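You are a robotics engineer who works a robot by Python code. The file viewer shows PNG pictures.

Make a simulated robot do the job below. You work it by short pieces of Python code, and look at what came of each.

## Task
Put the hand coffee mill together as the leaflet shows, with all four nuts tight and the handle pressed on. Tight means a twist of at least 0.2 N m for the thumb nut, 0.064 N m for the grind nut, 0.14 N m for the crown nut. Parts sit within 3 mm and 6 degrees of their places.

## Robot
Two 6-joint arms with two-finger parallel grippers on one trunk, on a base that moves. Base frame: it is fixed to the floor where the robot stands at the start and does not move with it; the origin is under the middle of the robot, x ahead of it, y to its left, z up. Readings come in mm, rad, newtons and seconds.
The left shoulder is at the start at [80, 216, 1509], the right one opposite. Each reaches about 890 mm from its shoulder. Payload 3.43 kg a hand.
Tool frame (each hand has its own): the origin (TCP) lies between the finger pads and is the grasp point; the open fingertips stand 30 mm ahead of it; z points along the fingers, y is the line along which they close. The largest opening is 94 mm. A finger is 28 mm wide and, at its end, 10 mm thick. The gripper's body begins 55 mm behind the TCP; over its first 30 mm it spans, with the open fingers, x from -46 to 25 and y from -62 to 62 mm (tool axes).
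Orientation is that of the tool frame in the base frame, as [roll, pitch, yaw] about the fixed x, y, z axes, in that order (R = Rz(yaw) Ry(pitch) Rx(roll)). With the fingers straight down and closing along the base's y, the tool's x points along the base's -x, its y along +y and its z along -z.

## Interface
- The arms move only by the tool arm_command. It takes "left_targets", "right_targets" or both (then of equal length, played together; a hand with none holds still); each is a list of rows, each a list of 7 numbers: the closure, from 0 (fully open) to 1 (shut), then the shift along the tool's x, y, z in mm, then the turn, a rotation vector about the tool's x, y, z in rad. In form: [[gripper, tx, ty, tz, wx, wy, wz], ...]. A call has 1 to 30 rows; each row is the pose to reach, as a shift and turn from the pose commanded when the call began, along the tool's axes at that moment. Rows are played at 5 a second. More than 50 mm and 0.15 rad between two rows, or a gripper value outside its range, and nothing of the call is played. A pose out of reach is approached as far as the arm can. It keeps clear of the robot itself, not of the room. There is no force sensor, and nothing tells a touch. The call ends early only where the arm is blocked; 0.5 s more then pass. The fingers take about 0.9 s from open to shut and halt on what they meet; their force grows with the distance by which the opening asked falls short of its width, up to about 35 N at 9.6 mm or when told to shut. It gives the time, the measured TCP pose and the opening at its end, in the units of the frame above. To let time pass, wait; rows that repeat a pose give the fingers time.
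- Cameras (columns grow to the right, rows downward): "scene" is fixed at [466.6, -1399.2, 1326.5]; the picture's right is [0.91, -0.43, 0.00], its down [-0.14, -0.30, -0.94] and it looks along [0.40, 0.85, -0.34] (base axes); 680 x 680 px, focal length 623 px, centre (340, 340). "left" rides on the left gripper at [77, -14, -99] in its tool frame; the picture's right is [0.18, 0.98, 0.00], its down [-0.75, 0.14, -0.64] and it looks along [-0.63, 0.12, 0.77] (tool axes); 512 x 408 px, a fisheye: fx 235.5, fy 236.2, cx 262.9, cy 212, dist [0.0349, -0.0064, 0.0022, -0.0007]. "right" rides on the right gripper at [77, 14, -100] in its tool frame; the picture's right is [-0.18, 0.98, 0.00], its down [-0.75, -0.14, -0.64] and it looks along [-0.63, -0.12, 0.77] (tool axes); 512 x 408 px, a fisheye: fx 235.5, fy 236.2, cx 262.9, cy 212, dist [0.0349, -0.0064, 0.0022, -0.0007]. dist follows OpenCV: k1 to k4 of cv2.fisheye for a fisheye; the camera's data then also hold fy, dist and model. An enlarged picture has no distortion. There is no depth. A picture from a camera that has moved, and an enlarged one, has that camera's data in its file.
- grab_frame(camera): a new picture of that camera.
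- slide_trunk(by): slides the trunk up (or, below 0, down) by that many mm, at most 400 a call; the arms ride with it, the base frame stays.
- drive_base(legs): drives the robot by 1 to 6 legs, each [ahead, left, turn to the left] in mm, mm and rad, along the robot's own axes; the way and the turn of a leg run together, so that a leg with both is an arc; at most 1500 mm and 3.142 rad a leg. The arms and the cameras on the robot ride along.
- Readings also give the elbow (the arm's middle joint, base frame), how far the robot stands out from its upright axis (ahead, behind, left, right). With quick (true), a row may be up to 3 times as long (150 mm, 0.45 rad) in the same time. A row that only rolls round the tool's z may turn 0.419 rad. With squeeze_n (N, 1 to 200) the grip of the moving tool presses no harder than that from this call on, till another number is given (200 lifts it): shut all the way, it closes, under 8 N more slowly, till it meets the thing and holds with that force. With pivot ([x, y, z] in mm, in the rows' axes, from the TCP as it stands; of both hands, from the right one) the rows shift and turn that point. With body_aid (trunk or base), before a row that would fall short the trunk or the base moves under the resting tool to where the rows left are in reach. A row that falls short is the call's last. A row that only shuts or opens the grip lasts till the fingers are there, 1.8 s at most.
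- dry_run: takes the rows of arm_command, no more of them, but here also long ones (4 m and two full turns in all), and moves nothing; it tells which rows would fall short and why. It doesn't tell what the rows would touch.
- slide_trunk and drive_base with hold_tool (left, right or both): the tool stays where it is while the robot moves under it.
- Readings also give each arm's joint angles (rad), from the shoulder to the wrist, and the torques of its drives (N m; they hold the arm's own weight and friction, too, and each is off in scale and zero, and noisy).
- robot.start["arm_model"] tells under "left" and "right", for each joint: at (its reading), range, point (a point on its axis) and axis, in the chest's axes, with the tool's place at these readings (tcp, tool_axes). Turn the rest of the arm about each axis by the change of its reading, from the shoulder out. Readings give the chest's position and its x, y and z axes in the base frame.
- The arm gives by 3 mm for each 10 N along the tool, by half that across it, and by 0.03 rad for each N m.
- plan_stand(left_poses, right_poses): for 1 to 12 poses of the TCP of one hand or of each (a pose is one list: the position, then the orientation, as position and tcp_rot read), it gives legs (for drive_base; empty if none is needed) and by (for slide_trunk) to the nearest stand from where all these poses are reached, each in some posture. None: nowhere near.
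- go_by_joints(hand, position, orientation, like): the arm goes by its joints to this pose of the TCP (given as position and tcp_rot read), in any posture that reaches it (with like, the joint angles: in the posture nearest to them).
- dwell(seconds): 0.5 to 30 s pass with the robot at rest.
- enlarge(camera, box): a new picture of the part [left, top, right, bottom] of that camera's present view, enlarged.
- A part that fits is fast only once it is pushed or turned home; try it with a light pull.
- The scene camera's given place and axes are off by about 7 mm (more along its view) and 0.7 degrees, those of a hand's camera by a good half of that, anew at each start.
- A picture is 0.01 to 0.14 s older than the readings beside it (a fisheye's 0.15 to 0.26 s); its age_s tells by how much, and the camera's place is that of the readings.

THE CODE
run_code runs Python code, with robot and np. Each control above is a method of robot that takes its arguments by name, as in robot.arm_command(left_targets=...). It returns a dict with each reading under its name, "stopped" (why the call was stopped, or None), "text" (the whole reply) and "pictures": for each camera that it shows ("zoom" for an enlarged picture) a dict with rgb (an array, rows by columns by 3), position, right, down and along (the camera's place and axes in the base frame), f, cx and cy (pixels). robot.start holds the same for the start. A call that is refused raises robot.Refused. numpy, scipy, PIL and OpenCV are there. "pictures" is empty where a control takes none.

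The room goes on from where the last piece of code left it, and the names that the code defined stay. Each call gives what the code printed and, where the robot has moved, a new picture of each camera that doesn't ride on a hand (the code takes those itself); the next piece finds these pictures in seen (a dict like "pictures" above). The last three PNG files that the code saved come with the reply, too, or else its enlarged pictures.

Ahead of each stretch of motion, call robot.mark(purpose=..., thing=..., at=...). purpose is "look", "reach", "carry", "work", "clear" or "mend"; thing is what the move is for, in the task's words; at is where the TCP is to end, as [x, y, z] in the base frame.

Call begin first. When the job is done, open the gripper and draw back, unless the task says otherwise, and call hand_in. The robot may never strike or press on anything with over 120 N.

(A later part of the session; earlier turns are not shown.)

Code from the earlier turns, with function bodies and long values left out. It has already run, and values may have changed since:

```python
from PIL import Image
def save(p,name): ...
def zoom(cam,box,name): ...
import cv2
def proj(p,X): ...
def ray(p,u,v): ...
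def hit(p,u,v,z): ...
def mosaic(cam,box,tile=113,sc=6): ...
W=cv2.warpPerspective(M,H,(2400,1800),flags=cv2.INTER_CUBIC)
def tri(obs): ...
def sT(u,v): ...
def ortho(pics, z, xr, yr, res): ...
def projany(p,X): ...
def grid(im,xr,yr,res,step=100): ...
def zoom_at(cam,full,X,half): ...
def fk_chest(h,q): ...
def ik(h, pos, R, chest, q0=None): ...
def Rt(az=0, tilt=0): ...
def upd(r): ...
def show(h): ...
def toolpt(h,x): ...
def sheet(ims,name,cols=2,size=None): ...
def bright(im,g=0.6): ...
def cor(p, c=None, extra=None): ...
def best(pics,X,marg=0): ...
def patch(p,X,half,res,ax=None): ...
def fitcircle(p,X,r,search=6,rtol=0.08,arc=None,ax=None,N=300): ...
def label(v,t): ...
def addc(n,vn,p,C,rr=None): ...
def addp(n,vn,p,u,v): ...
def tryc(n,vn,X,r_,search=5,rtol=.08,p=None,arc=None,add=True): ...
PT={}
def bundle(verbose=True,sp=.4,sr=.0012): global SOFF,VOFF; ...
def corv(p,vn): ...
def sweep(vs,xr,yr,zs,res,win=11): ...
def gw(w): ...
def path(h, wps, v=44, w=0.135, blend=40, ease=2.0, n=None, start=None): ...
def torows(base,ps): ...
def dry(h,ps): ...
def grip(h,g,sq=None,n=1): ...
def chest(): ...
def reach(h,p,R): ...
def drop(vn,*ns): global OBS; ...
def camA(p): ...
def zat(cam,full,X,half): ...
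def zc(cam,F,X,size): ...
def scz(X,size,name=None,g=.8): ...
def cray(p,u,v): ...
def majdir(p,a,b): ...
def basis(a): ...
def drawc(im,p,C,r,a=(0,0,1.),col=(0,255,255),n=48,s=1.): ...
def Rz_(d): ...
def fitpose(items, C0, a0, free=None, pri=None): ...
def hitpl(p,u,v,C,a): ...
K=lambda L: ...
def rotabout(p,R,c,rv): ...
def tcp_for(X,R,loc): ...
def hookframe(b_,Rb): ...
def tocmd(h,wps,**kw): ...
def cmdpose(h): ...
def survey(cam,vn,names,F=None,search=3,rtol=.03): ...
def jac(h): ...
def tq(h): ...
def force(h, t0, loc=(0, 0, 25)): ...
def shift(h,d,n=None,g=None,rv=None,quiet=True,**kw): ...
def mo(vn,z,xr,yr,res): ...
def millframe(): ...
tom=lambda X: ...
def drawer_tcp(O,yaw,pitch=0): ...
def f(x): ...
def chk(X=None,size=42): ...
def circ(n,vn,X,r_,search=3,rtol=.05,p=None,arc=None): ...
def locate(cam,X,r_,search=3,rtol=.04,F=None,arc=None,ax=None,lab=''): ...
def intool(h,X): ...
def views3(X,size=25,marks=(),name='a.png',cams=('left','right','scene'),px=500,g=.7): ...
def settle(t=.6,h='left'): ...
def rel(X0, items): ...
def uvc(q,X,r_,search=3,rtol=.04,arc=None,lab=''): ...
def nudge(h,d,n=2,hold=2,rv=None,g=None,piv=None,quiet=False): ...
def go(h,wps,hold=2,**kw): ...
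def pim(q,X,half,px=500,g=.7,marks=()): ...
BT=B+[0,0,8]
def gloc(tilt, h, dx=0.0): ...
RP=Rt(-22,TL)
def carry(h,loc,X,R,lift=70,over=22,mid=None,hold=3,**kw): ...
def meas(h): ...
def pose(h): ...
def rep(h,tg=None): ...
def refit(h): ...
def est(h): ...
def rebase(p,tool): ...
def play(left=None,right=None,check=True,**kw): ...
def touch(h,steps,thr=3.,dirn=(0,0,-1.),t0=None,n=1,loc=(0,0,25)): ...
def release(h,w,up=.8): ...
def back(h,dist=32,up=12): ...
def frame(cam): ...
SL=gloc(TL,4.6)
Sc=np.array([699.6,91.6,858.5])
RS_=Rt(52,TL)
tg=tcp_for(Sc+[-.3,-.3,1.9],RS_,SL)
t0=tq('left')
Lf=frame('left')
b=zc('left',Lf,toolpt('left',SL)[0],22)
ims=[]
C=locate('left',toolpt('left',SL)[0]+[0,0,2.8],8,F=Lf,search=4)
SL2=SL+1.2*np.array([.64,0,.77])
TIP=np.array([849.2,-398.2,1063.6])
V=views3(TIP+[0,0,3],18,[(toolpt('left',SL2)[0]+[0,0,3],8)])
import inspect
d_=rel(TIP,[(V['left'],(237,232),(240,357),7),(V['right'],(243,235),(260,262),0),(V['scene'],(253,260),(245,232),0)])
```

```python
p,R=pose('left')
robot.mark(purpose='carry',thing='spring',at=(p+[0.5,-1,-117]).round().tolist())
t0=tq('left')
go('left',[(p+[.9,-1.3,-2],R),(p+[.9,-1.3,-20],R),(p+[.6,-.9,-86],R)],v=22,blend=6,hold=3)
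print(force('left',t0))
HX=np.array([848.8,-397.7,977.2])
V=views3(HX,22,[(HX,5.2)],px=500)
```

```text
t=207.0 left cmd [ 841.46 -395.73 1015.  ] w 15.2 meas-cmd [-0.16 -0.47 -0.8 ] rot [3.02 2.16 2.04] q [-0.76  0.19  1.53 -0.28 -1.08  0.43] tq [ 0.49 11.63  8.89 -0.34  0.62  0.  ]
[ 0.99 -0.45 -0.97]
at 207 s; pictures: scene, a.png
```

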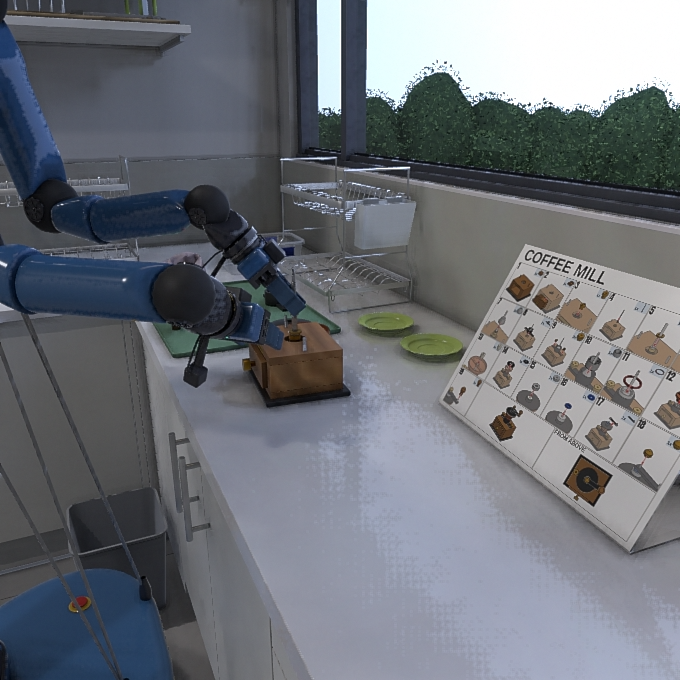

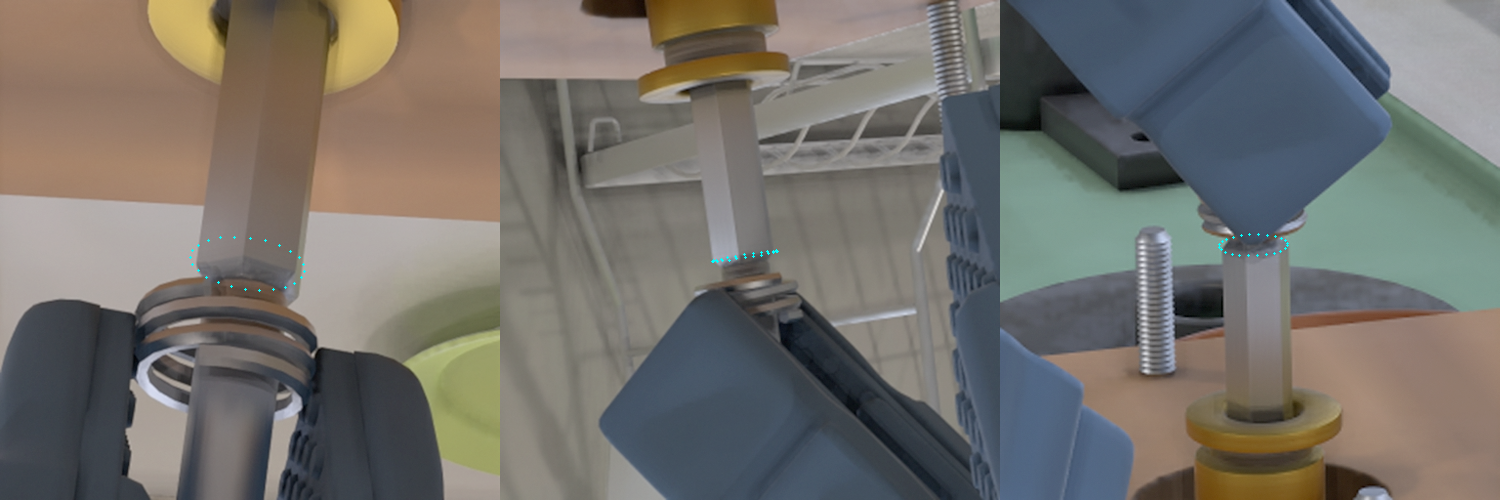

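```python
t0=tq('left')
shift('left',[.3,.6,-2],n=1)
touch('left',[6,10,9],thr=3.5,t0=t0)
WT=np.array([848.7,-397.6,950.3])
V=views3(WT+[0,0,5],22,[(WT,8)],px=500)
```

```text
step 6 cmd [ 841.76 -395.13 1007.  ] dev [ 0.44 -0.67 -0.1 ] F [-2.17  1.22  2.55]
  step 10 cmd [ 841.76 -395.13  997.  ] dev [ 0.84  1.03 -0.5 ] F [-0.54  0.2   0.41]
  step 9 cmd [ 841.76 -395.13  988.  ] dev [-0.26  1.03 -0.2 ] F [-0.89  0.4   0.64]
at 209 s; pictures: scene, a.png
```

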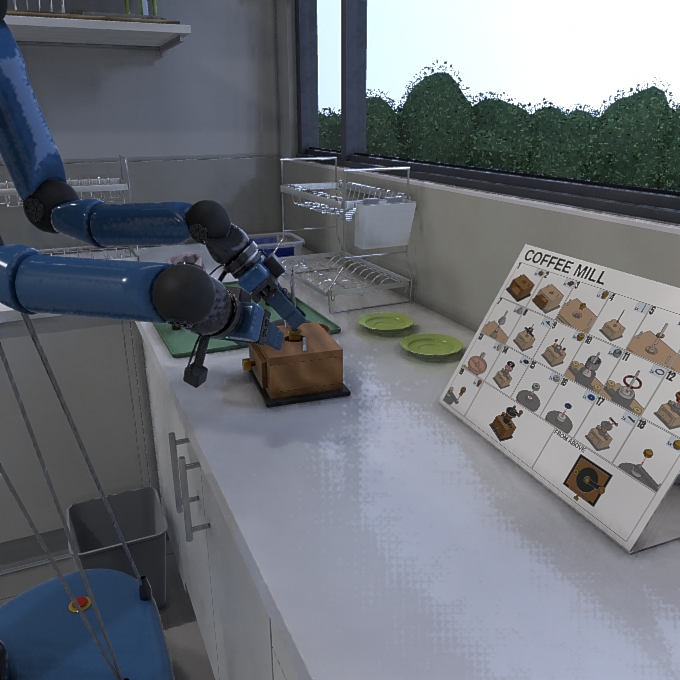

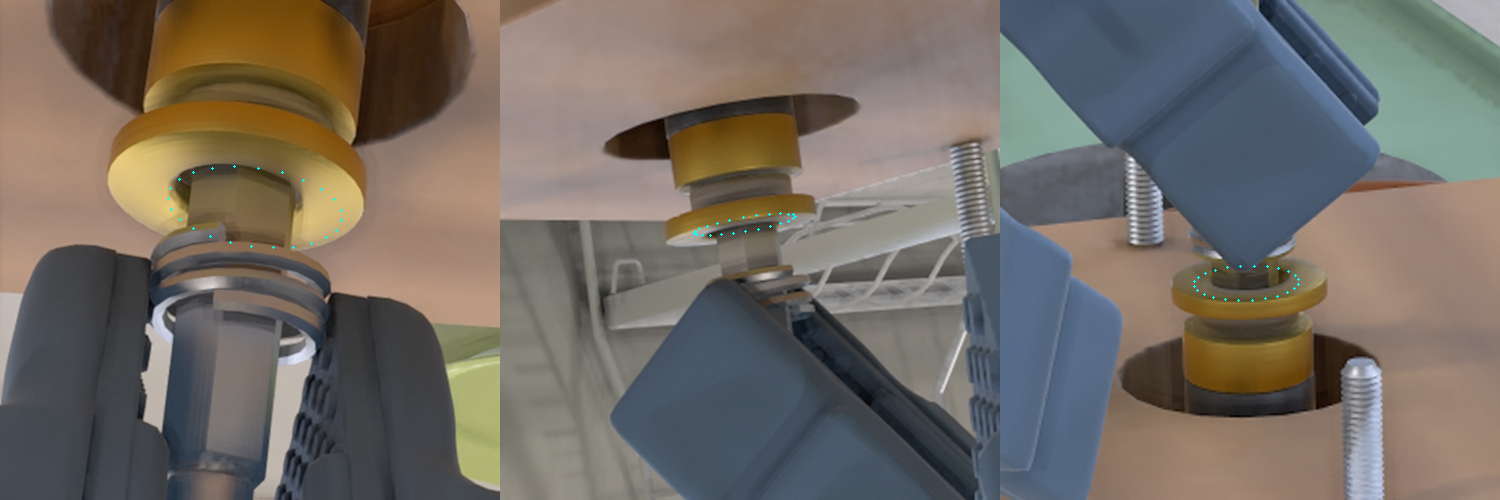

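```python
touch('left',[4.5,1.5],thr=3,t0=t0)
V=views3(WT+[0,0,5],22,[(WT,8)],px=500)
```

```text
step 4.5 cmd [ 841.76 -395.13  983.5 ] dev [-0.86  1.63 -0.2 ] F [ 0.82 -0.06 -0.13]
  step 1.5 cmd [ 841.76 -395.13  982.  ] dev [ 0.14 -0.77  1.9 ] F [0.14 1.57 4.47]
at 211 s; pictures: scene, a.png
```

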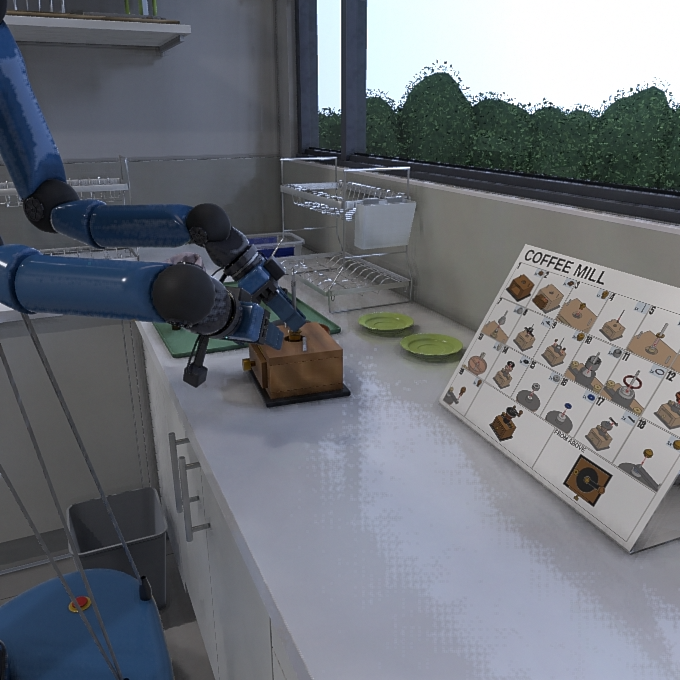

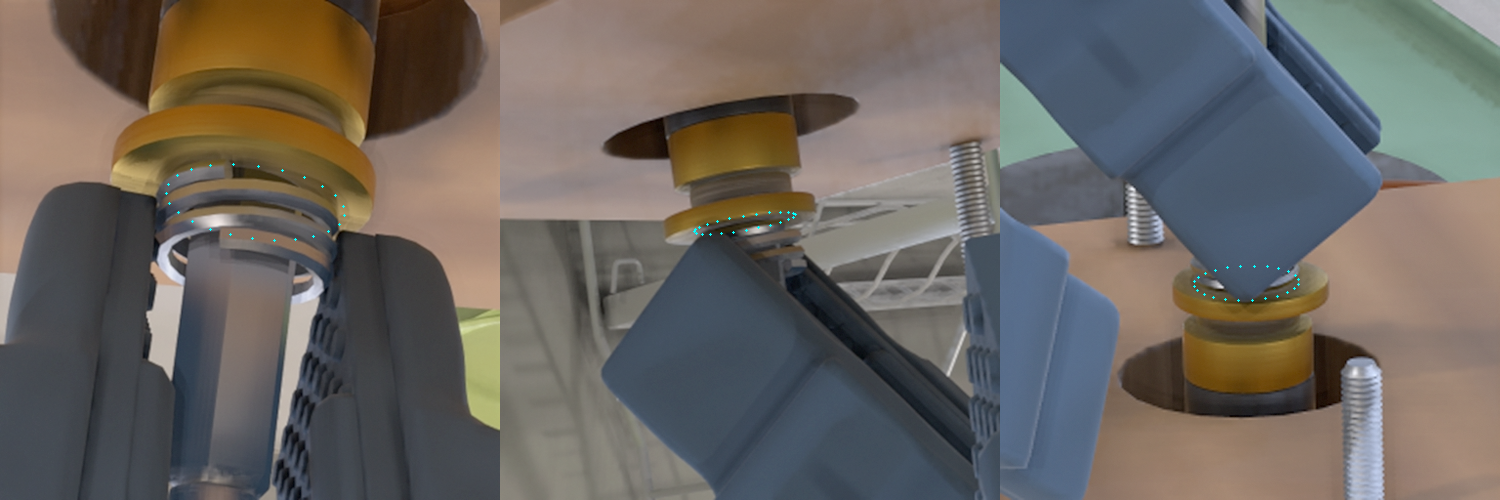

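```python
robot.mark(purpose='clear',thing='spring',at=back('left').round().tolist())
release('left',30)
RG=Rt(44.7,40)
CL=gloc(40,8)
Xc=np.array([814.4,-1.3,864.])
tg=tcp_for(Xc,RG,CL); print(CL,tg)
hov=tg+[0,0,42]
b=back('left'); p,R=pose('left')
robot.mark(purpose='reach',thing='cone burr',at=hov.round().tolist())
go('left',[(b,R,gw(30)),(b+[-18,45,40],Rt(-12,40),gw(36)),((hov+[-10,-80,60]),Rt(33,40),gw(52)),(hov,RG,gw(52))],hold=3)
F=frame('left'); ims=[]
C1=locate('left',PT['cone'],10.1,F=F)
p=zc('left',F,PT['cone']-[0,0,8],26)
ims.append(cv2.resize(bright(p['rgb'],.7),(600,600),interpolation=cv2.INTER_CUBIC)); ims.append(pim(cor(p),PT['cone'],16,600)); ims.append(bright(F['rgb'],.7))
sheet(ims,'a.png',2)
V=views3(WT+[0,0,10],26,[],cams=('right','scene'),name='b.png')
```

```text
[ 8.28  0.   24.78] [807.59  -8.04 888.3 ]
t=215.0 left cmd [807.59  -8.04 930.3 ] w 52.2 meas-cmd [-1.49 -0.86  0.1 ] rot [-3.13 -2.92 -1.16] q [-0.16 -0.13  1.64 -0.61 -1.13  1.1 ] tq [ 0.68  5.84  8.27 -0.75  0.42 -0.04]
at 215 s; pictures: scene, a.png, b.png
```

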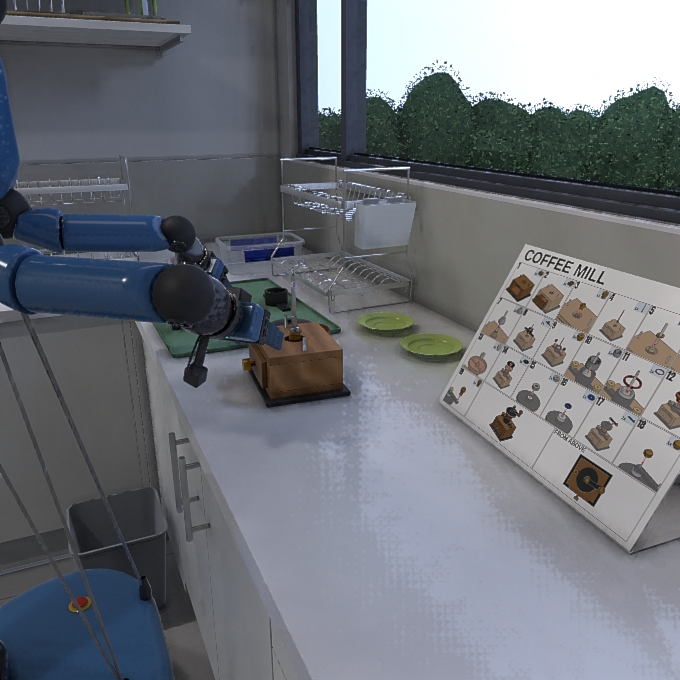

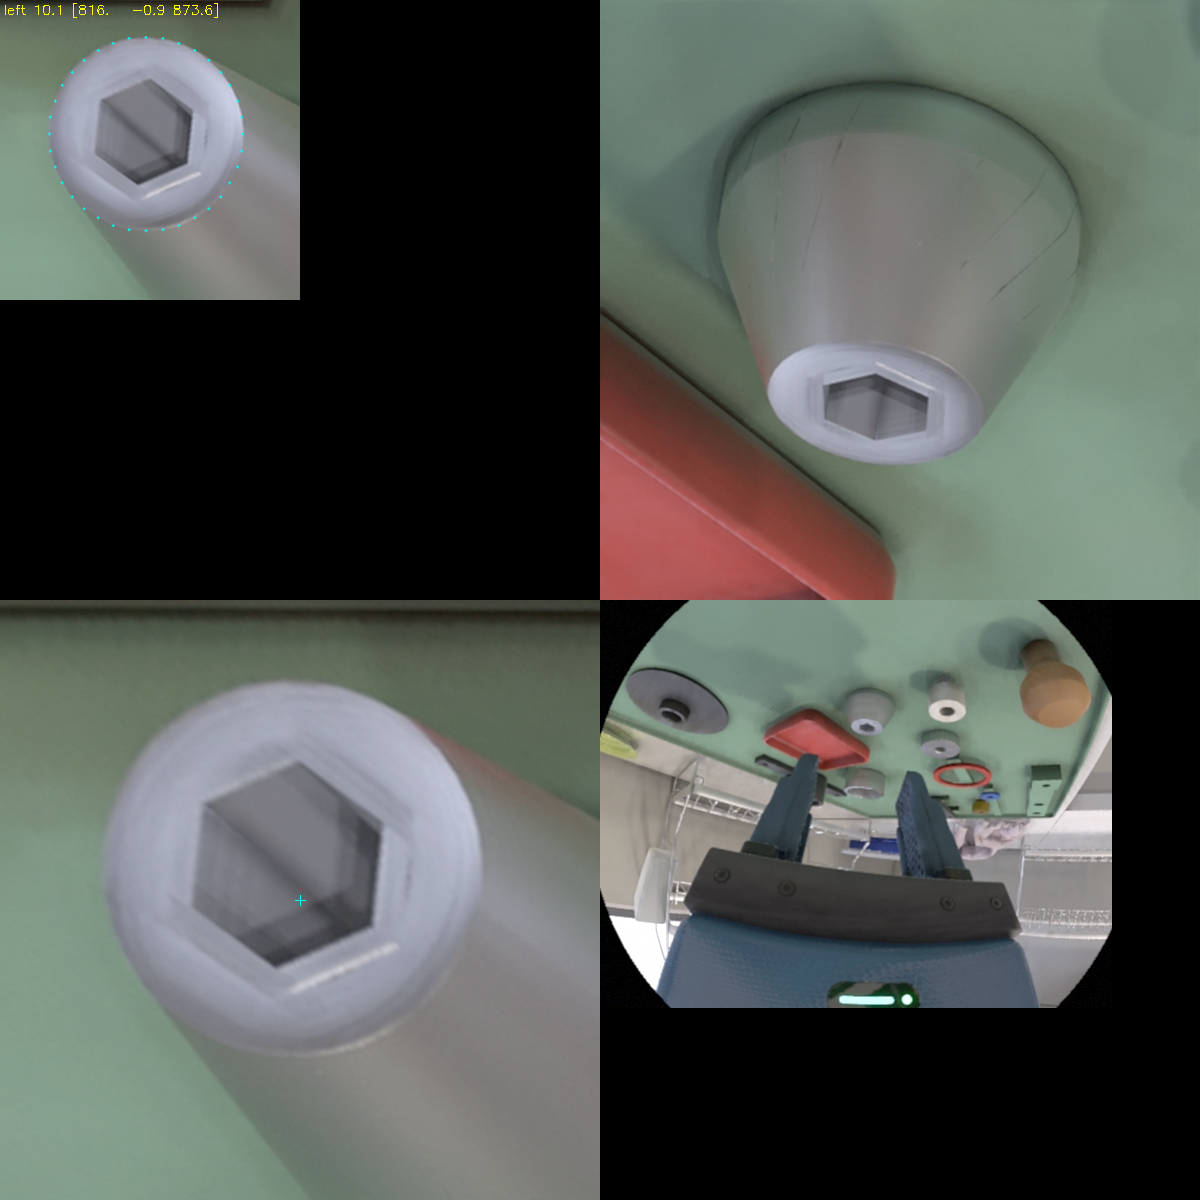

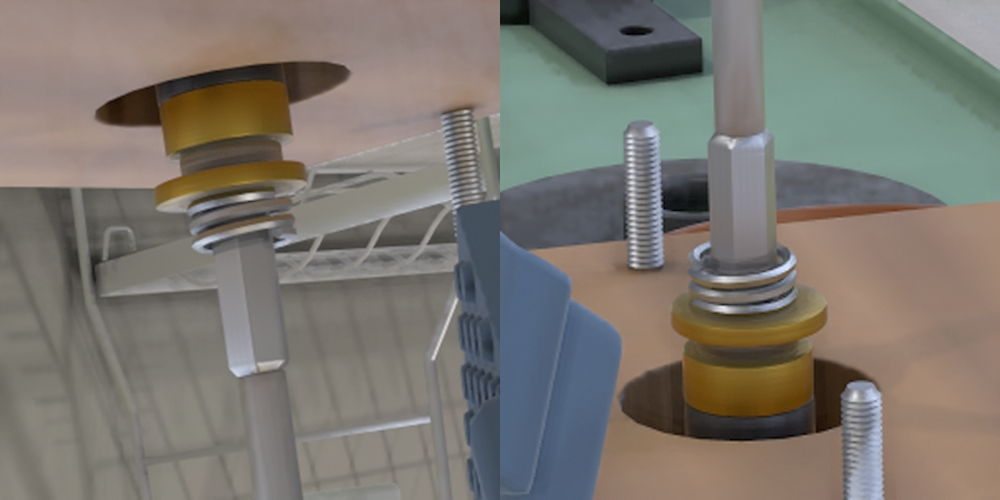

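```python
q=cor(p); im=cv2.resize(bright(p['rgb'],.7),(900,900),interpolation=cv2.INTER_CUBIC); s=900/p['rgb'].shape[0]
for z,r_,col in[(853.7,17,(0,255,255)),(857.7,17,(255,255,0)),(873.6,10,(0,255,255))]: drawc(im,q,[C1[0],C1[1],z],r_,s=s,col=col,n=90)
Image.fromarray(im).save('a.png')
Image.fromarray(W[400:800,:]).save('b.png'); print(W.shape)
```

```text
(1800, 2400, 3)
at 215 s; pictures: a.png
```

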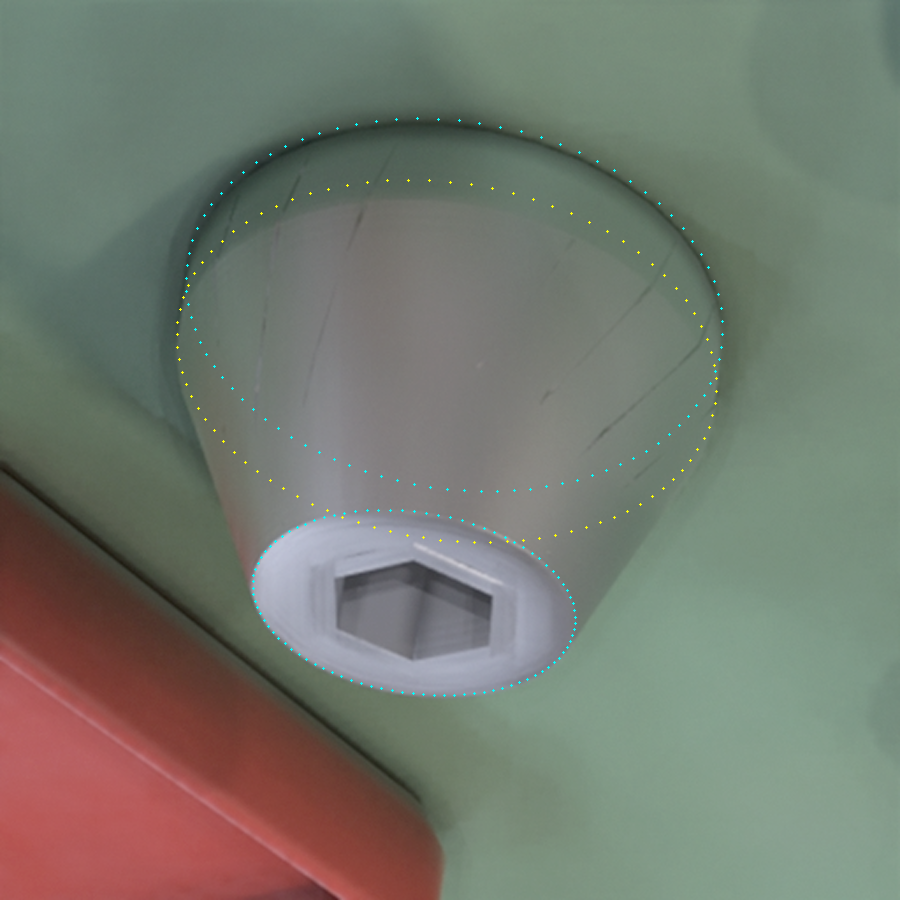

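```python
CL=gloc(40,2.5); Xc=np.array([C1[0]-.3,C1[1],853.7+1.2+2.5]); tg=tcp_for(Xc,RG,CL); print(CL,tg)
robot.mark(purpose='reach',thing='cone burr',at=tg.round().tolist())
t0=tq('left')
go('left',[(tg,RG,gw(46))],v=20,hold=3)
print(force('left',t0))
F=frame('left'); ims=[]
C2=locate('left',C1,10.1,F=F)
p=zc('left',F,C1-[0,0,10],32)
ims.append(cv2.resize(bright(p['rgb'],.7),(700,700),interpolation=cv2.INTER_CUBIC))
sheet(ims,'a.png',2); print(intool('left',C2-[0,0,C2[2]-Xc[2]]))
```

```text
[12.56  0.   28.37] [809.61  -6.99 887.2 ]
t=216.7 left cmd [809.61  -6.99 887.2 ] w 45.6 meas-cmd [0.49 0.29 0.4 ] rot [ 2.72  0.06 -0.9 ] q [-0.15 -0.09  1.46 -0.66 -1.01  1.19] tq [ 0.76  6.41  7.61 -0.6   0.3  -0.04]
[-0.43 -0.29  1.49]
[12.01  0.65 28.82]
at 218 s; pictures: scene, a.png
```

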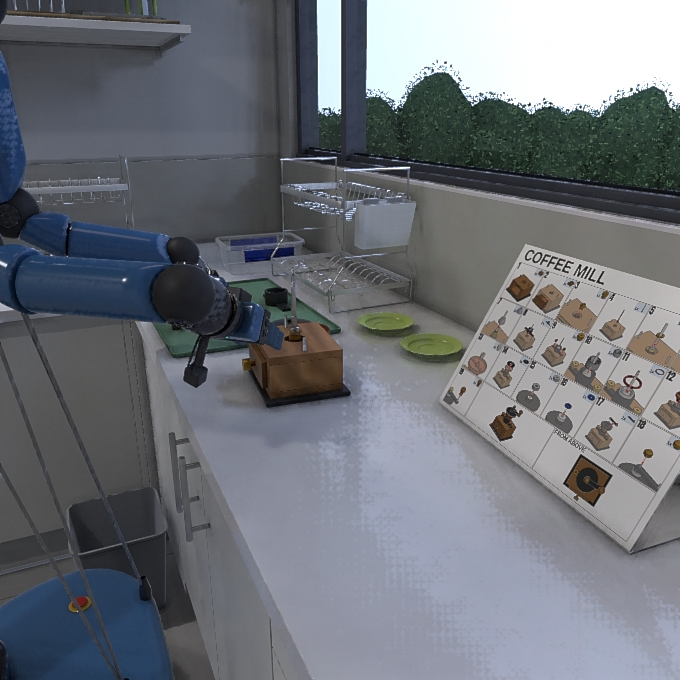

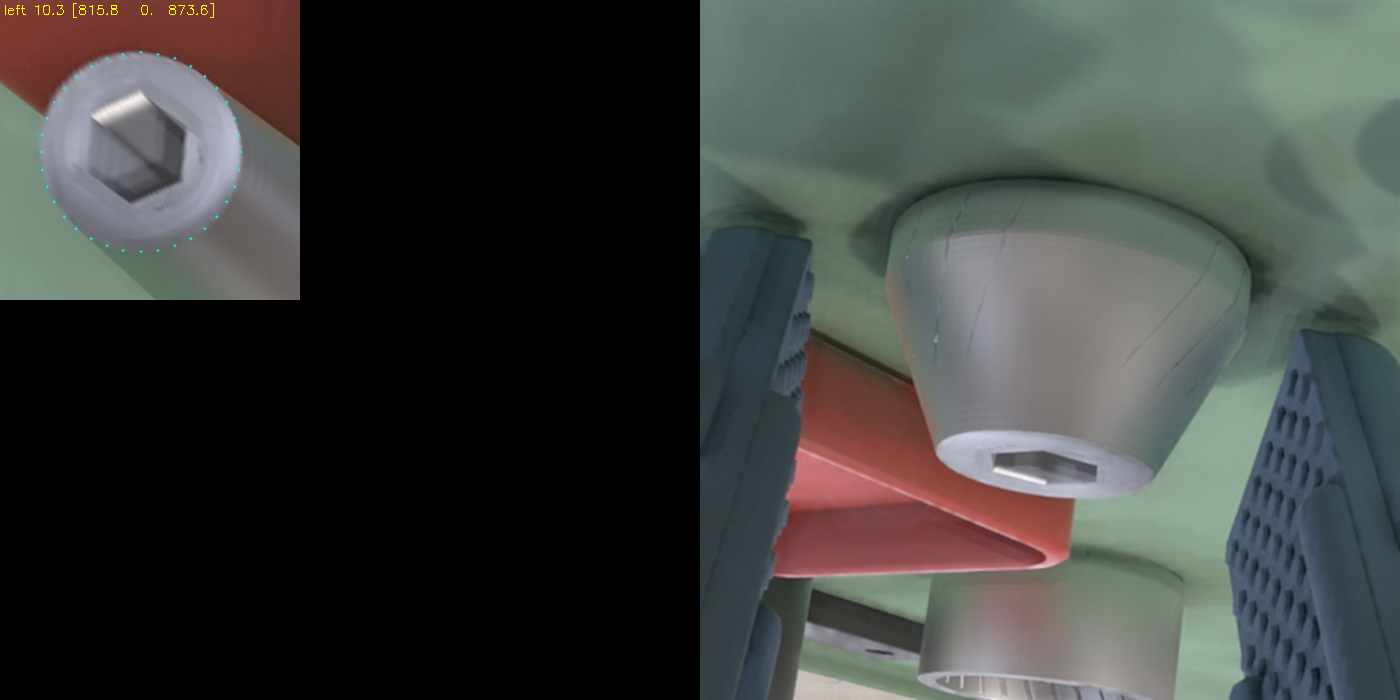

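```python
grip('left',1.,sq=20)
settle(.5)
F=frame('left'); ims=[]
C2=locate('left',C1,10.1,F=F,rtol=0.02)
p=zc('left',F,C1-[0,0,10],32); q=cor(p)
im=cv2.resize(bright(p['rgb'],.7),(800,800),interpolation=cv2.INTER_CUBIC); s=800/p['rgb'].shape[0]
for z,r_,col in[(853.7,17,(0,255,255)),(858.7,17,(255,255,0)),(873.6,10,(0,255,255))]: drawc(im,q,[C2[0],C2[1],z],r_,s=s,col=col,n=90)
ims.append(im); sheet(ims,'a.png',2); CONE0=q; print(intool('left',[C2[0],C2[1],853.7]))
```

```text
t=223.4 left cmd [809.61  -6.99 887.2 ] w 32.5 meas-cmd [0.69 0.39 0.1 ] rot [1.71 3.28 2.38] q [-0.15 -0.09  1.46 -0.66 -1.02  1.19] tq [ 0.69  6.92  8.4  -0.73  0.26 -0.05]
t=224.2 left cmd [809.61  -6.99 887.2 ] w 32.5 meas-cmd [0.89 0.39 0.2 ] rot [1.71 3.28 2.38] q [-0.15 -0.09  1.46 -0.66 -1.02  1.19] tq [ 0.41  6.45  8.39 -0.85  0.31 -0.01]
[12.33  0.58 33.39]
at 224 s; pictures: scene, a.png
```

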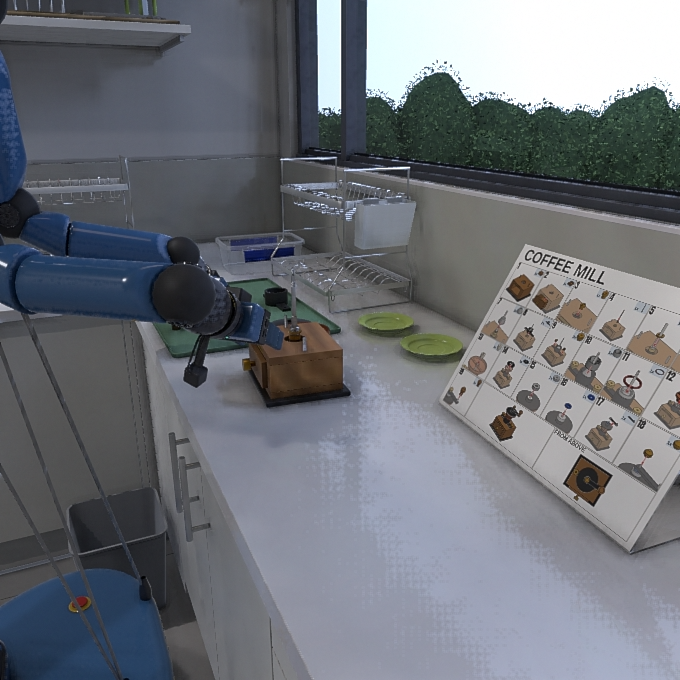

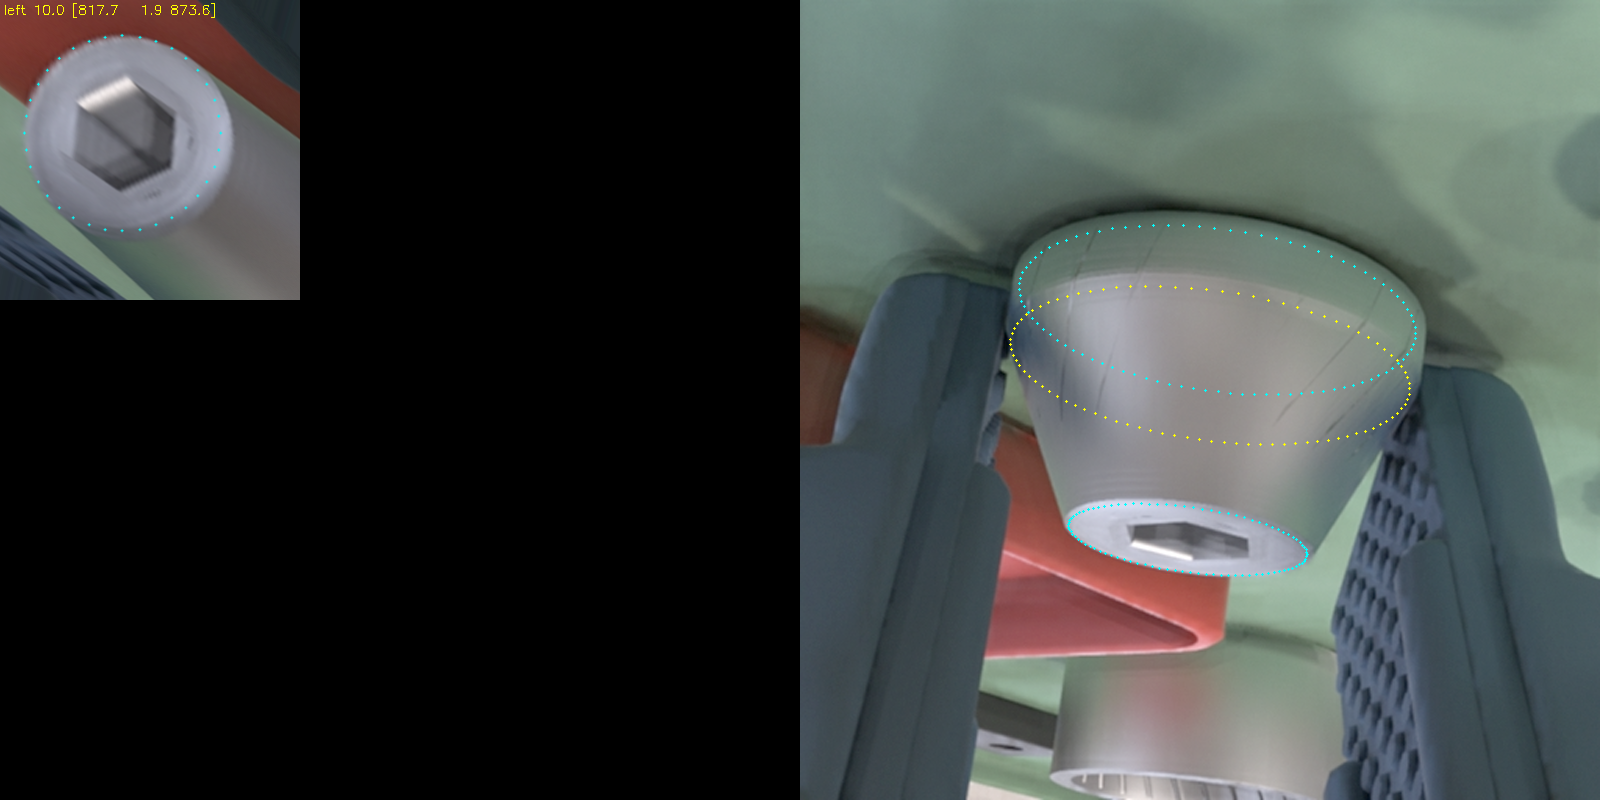

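```python
CL=np.array([14.0,0.2,31.6])
RP=Rt(44.7-60.6,40)
tg=tcp_for(TIP+[0,0,7],RP,CL)
robot.mark(purpose='carry',thing='cone burr',at=tg.round().tolist())
carry('left',CL,TIP+[0,0,7],RP,lift=70,over=14,mid=[800,-200,1080])
V=views3(TIP+[0,0,8],26,[(TIP,2.5),(toolpt('left',CL)[0],17,(0,0,1.),(255,255,0))],px=600)
```

```text
t=227.8 left cmd [ 839.92 -395.77 1103.81] w 32.5 meas-cmd [-1.32  0.67 -1.91] rot [ 1.21 -0.21 -0.06] q [-0.79  0.25  1.74 -0.33 -1.37  0.48] tq [ 0.69 13.04  8.65 -0.57  0.75  0.03]
at 228 s; pictures: scene, a.png
```

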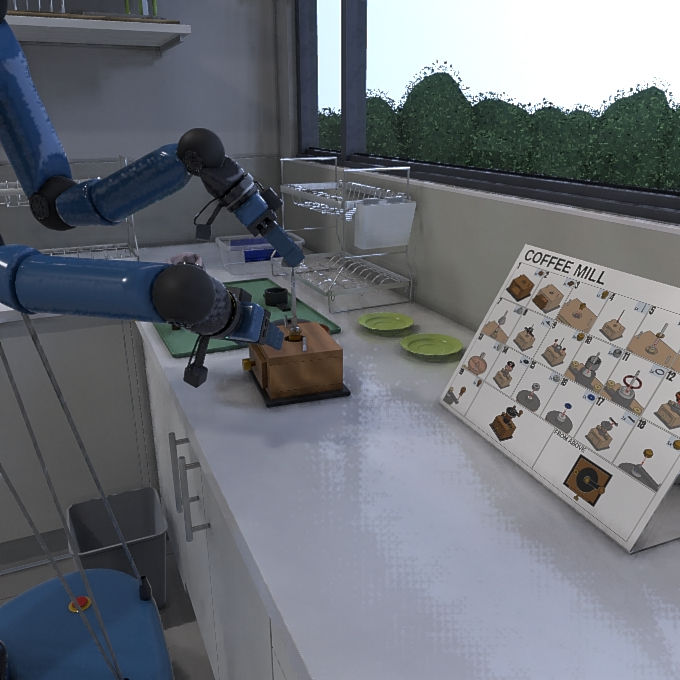

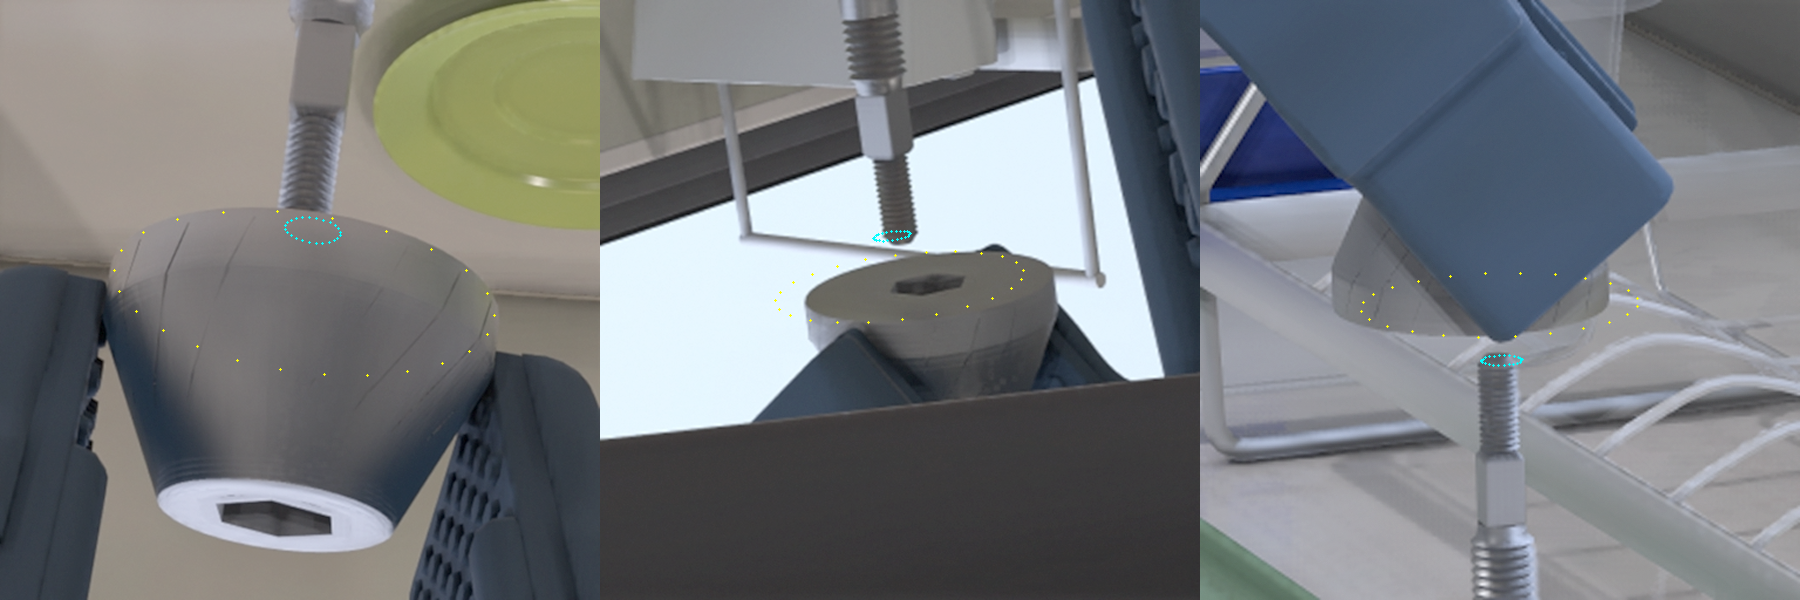

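```python
d_=rel(TIP,[(V['right'],(300,238),(330,286),0),(V['scene'],(298,359),(270.5,306),0)])
d_=rel(TIP,[(V['left'],(304,232),(275,516),20),(V['right'],(300,238),(330,286),0),(V['scene'],(298,359),(270.5,306),0)])
def U(q,pts): return [np.array(u,float)/q['s'] for u in pts]
L_=V['left']
C,a,fr=fitpose([(L_,0,17,U(L_,[(265,208),(180,219),(130,240),(360,219),(440,253),(480,285)])),(L_,20,10,U(L_,[(158,500),(393,531),(270,480),(280,551),(200,481),(350,497),(210,535),(360,548)])),(L_,20,0,U(L_,[(275,517)]))],toolpt('left',CL)[0],[0,0,1.])
print(intool('left',C))
R_=V['right']
C,a,fr=fitpose([(R_,0,17,U(R_,[(205,303),(456,273),(330,256),(330,318),(260,270),(400,253),(260,322),(410,302)])),(R_,0,0,U(R_,[(329,286)]))],toolpt('left',CL)[0],[0,0,1.])
```

```text
offset [-2.99  1.31  6.77] res [0.13, 0.13]
offset [-2.86  1.34  7.03] res [0.5, 0.21, 0.35]
C [ 849.05 -398.39 1070.84] axis [-0.024, 0.016, 1.0] az 146.5 el 88.4 {} rms 0.11
[13.91 -0.02 31.35]
C [ 844.41 -397.24 1070.41] axis [-0.017, -0.007, 1.0] az -157.2 el 88.9 {} rms 0.04
at 228 s; pictures: none, as the robot has not moved
```

```python
c=toolpt('left',CL)[0]; p,R=pose('left')
p2,R2=rotabout(p,R,c,np.array([0.004,0.018,0]))
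p2=p2+[2.5,-1.1,0]
t0=tq('left')
go('left',[(p2+[0,0,-3],R2),(p2+[0,0,-16],R2)],v=10,blend=2,hold=3)
print(force('left',t0))
V=views3(TIP+[0,0,-8],26,[(toolpt('left',CL)[0],17,(0,0,1.),(255,255,0))],px=600)
```

```text
t=229.9 left cmd [ 843.02 -397.   1087.98] w 32.5 meas-cmd [0.88 1.   0.42] rot [ 2.83 -4.21  0.17] q [-0.79  0.25  1.69 -0.33 -1.34  0.49] tq [ 0.54 13.17  8.61 -0.42  0.71 -0.04]
[0.45 0.3  0.07]
at 231 s; pictures: scene, a.png
```

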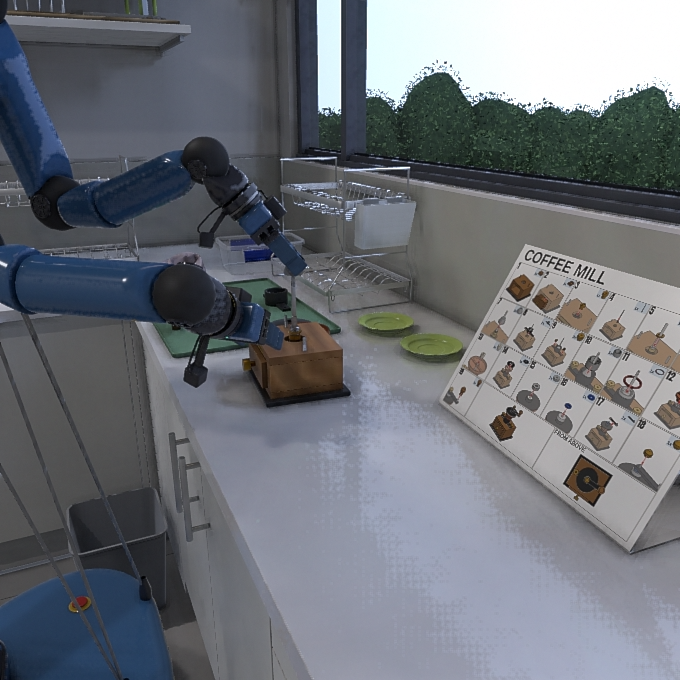

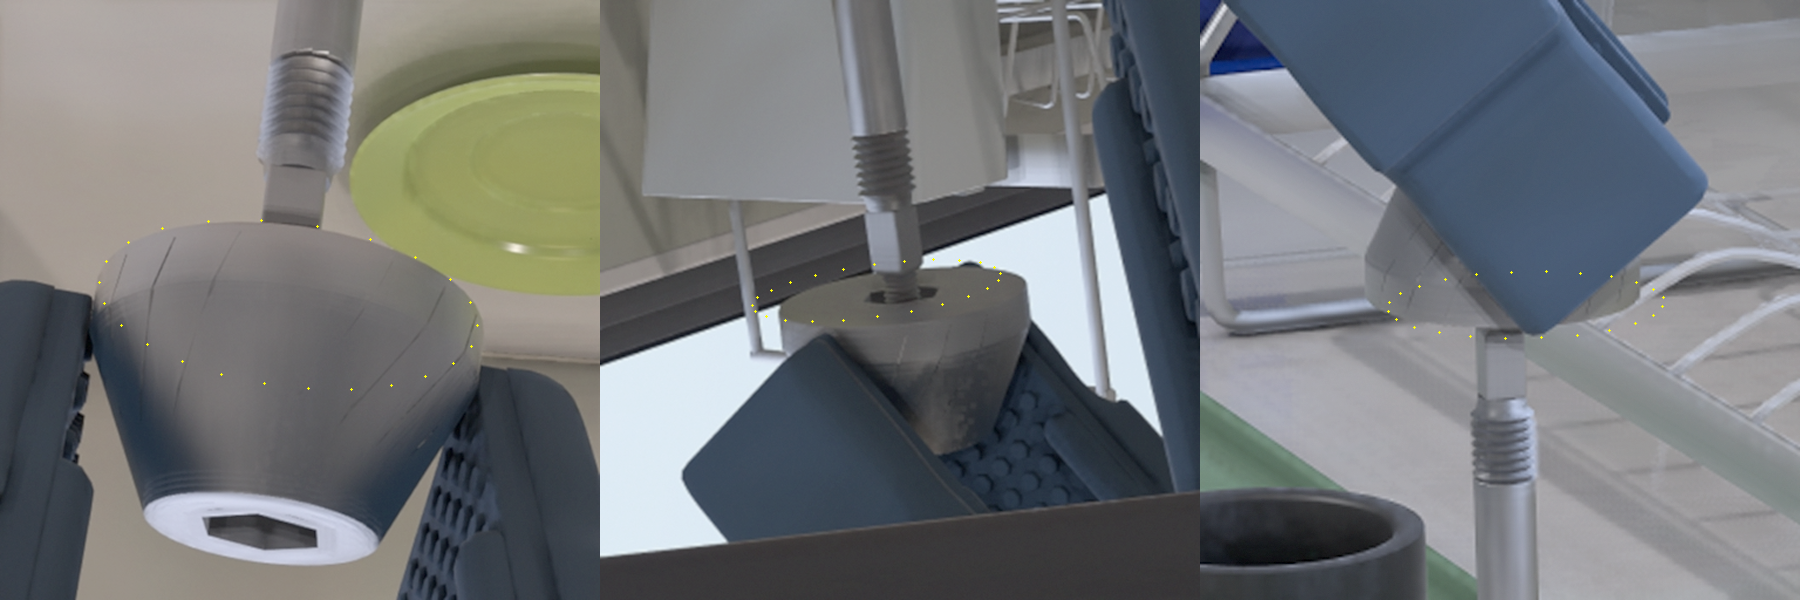

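```python
hitq=touch('left',[9,10,14],thr=4,t0=t0)
if not hitq:
    p,R=pose('left'); go('left',[(p+[-.3,.3,-41],R)],v=18,hold=3); print(force('left',t0))
V=views3(HX,24,[(HX,5.2)],px=600)
```

```text
step 9 cmd [ 843.02 -397.   1078.98] dev [-0.92  0.8  -0.48] F [ 1.25 -0.21 -0.73]
  step 10 cmd [ 843.02 -397.   1068.98] dev [ 0.08 -0.6   0.42] F [ 1.7  -0.42 -1.2 ]
  step 14 cmd [ 843.02 -397.   1054.98] dev [-0.62 -1.   -1.18] F [-0.12  0.33  0.27]
t=236.0 left cmd [ 842.72 -396.7  1013.98] w 32.5 meas-cmd [ 1.18  0.5  -0.28] rot [ 2.83 -4.21  0.17] q [-0.79  0.22  1.5  -0.35 -1.13  0.56] tq [ 0.48 12.81  8.81 -0.52  0.75 -0.05]
[ 0.56  0.02 -0.33]
at 236 s; pictures: scene, a.png
```

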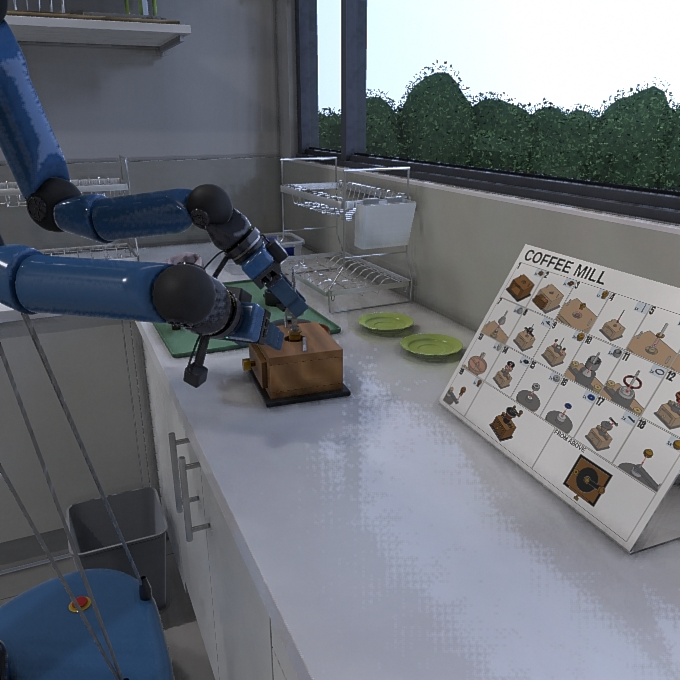

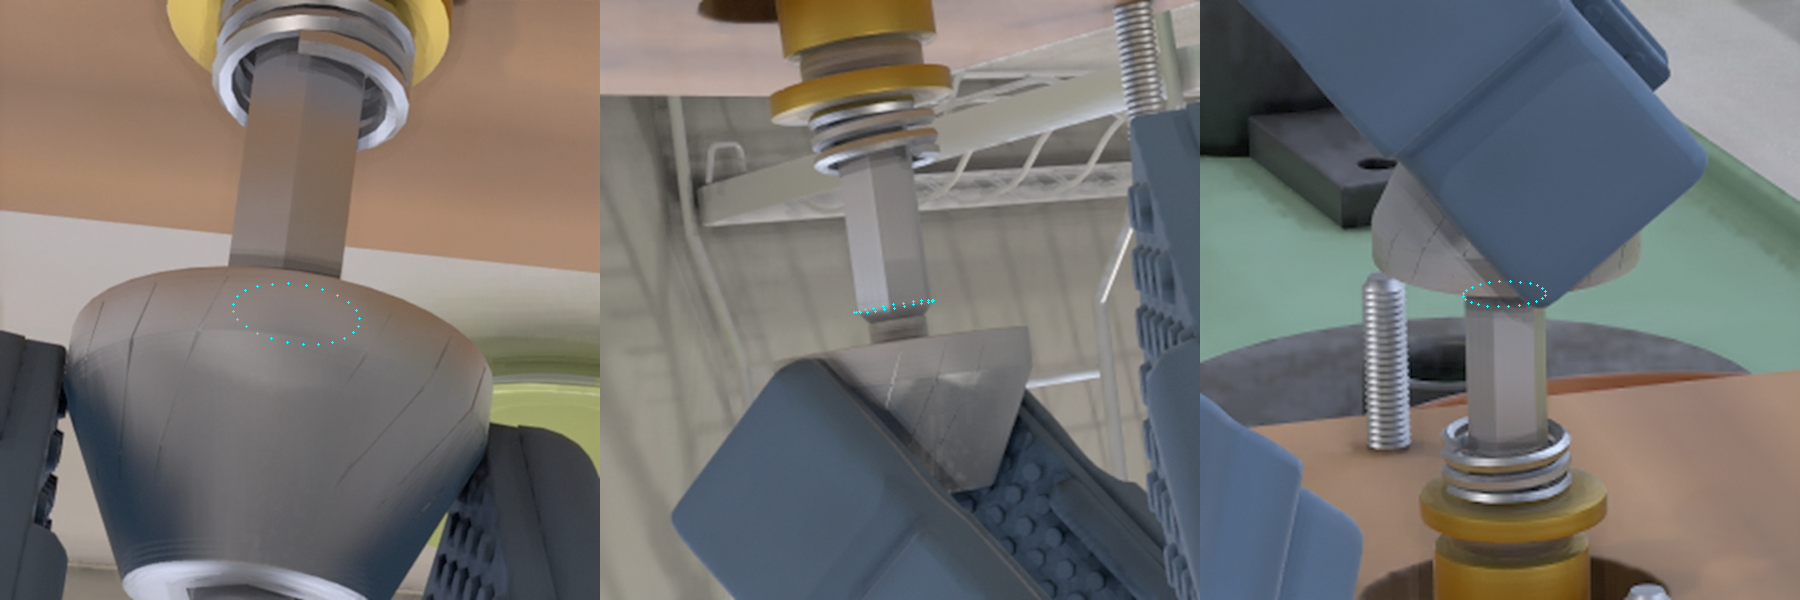

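```python
F=frame('left'); T=toolpt('left',CL)[0]+[0,0,20]
p=zc('left',F,T,13); q=cor(p)
sheet([cv2.resize(bright(p['rgb'],.8),(700,700),interpolation=cv2.INTER_CUBIC),pim(q,T,14,700,g=.9)],'a.png',2)
```

```text
at 236 s; pictures: a.png
```

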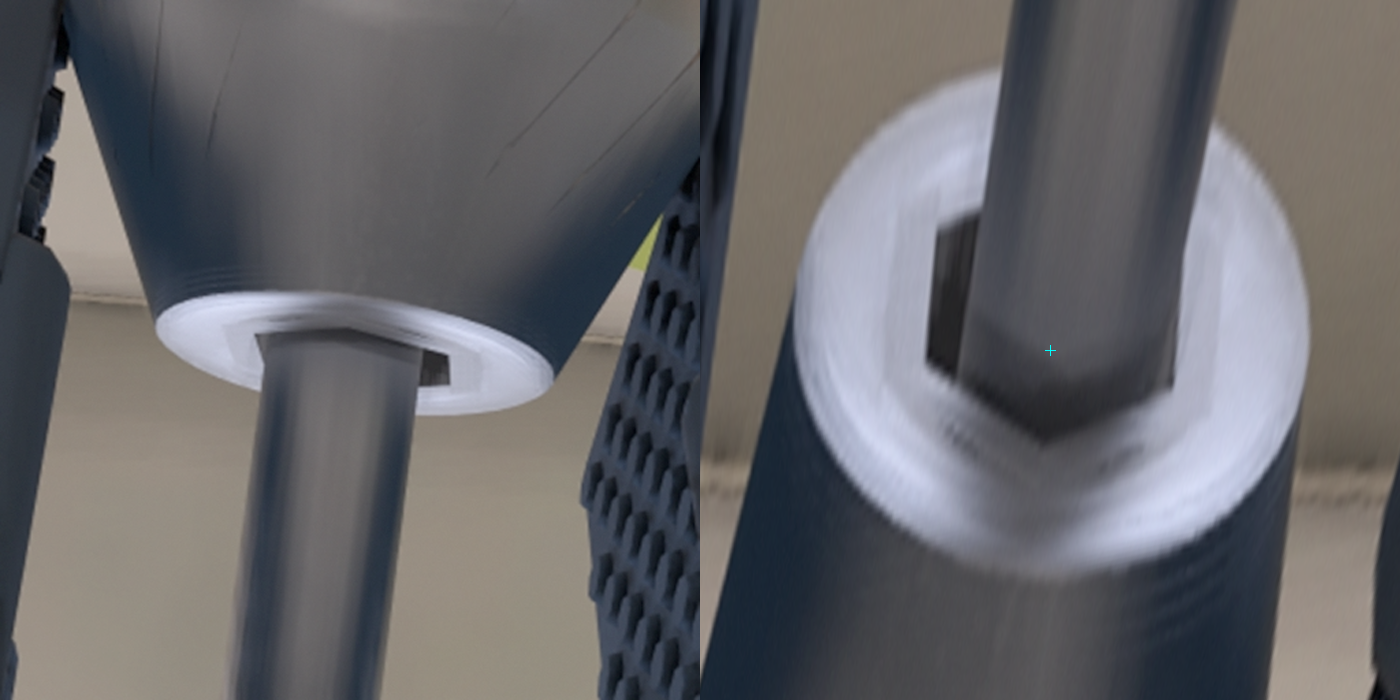

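```python
c=toolpt('left',CL)[0]
nudge('left',[.1,-.6,-2.5],n=2,hold=0,rv=[0,0,np.radians(-4)],piv=c)
hitq=touch('left',[3,4,7,5],thr=4,t0=t0)
V=views3(HX-[0,0,8],26,[],px=600); print(toolpt('left',CL))
```

```text
t=237.0 left cmd [ 843.01 -396.7  1011.48] w 32.5 meas-cmd [ 0.59 -0.4   0.32] rot [-1.7   0.32 -1.54] q [-0.77  0.21  1.5  -0.29 -1.1   0.47] tq [ 0.92 11.96  9.16 -0.4   0.74 -0.06]
  step 3 cmd [ 843.01 -396.7  1008.48] dev [-0.41  1.6  -0.48] F [ 0.44  0.27 -0.02]
  step 4 cmd [ 843.01 -396.7  1004.48] dev [0.09 0.2  0.12] F [-0.11  0.6   0.39]
  step 7 cmd [ 843.01 -396.7   997.48] dev [-0.11  0.9   1.12] F [ 1.83 -0.07 -1.41]
  step 5 cmd [ 843.01 -396.7   992.48] dev [ 0.79  0.2  -0.68] F [ 1.45 -0.15 -0.89]
[[ 851.5 -399.6  959.1]]
at 241 s; pictures: scene, a.png
```

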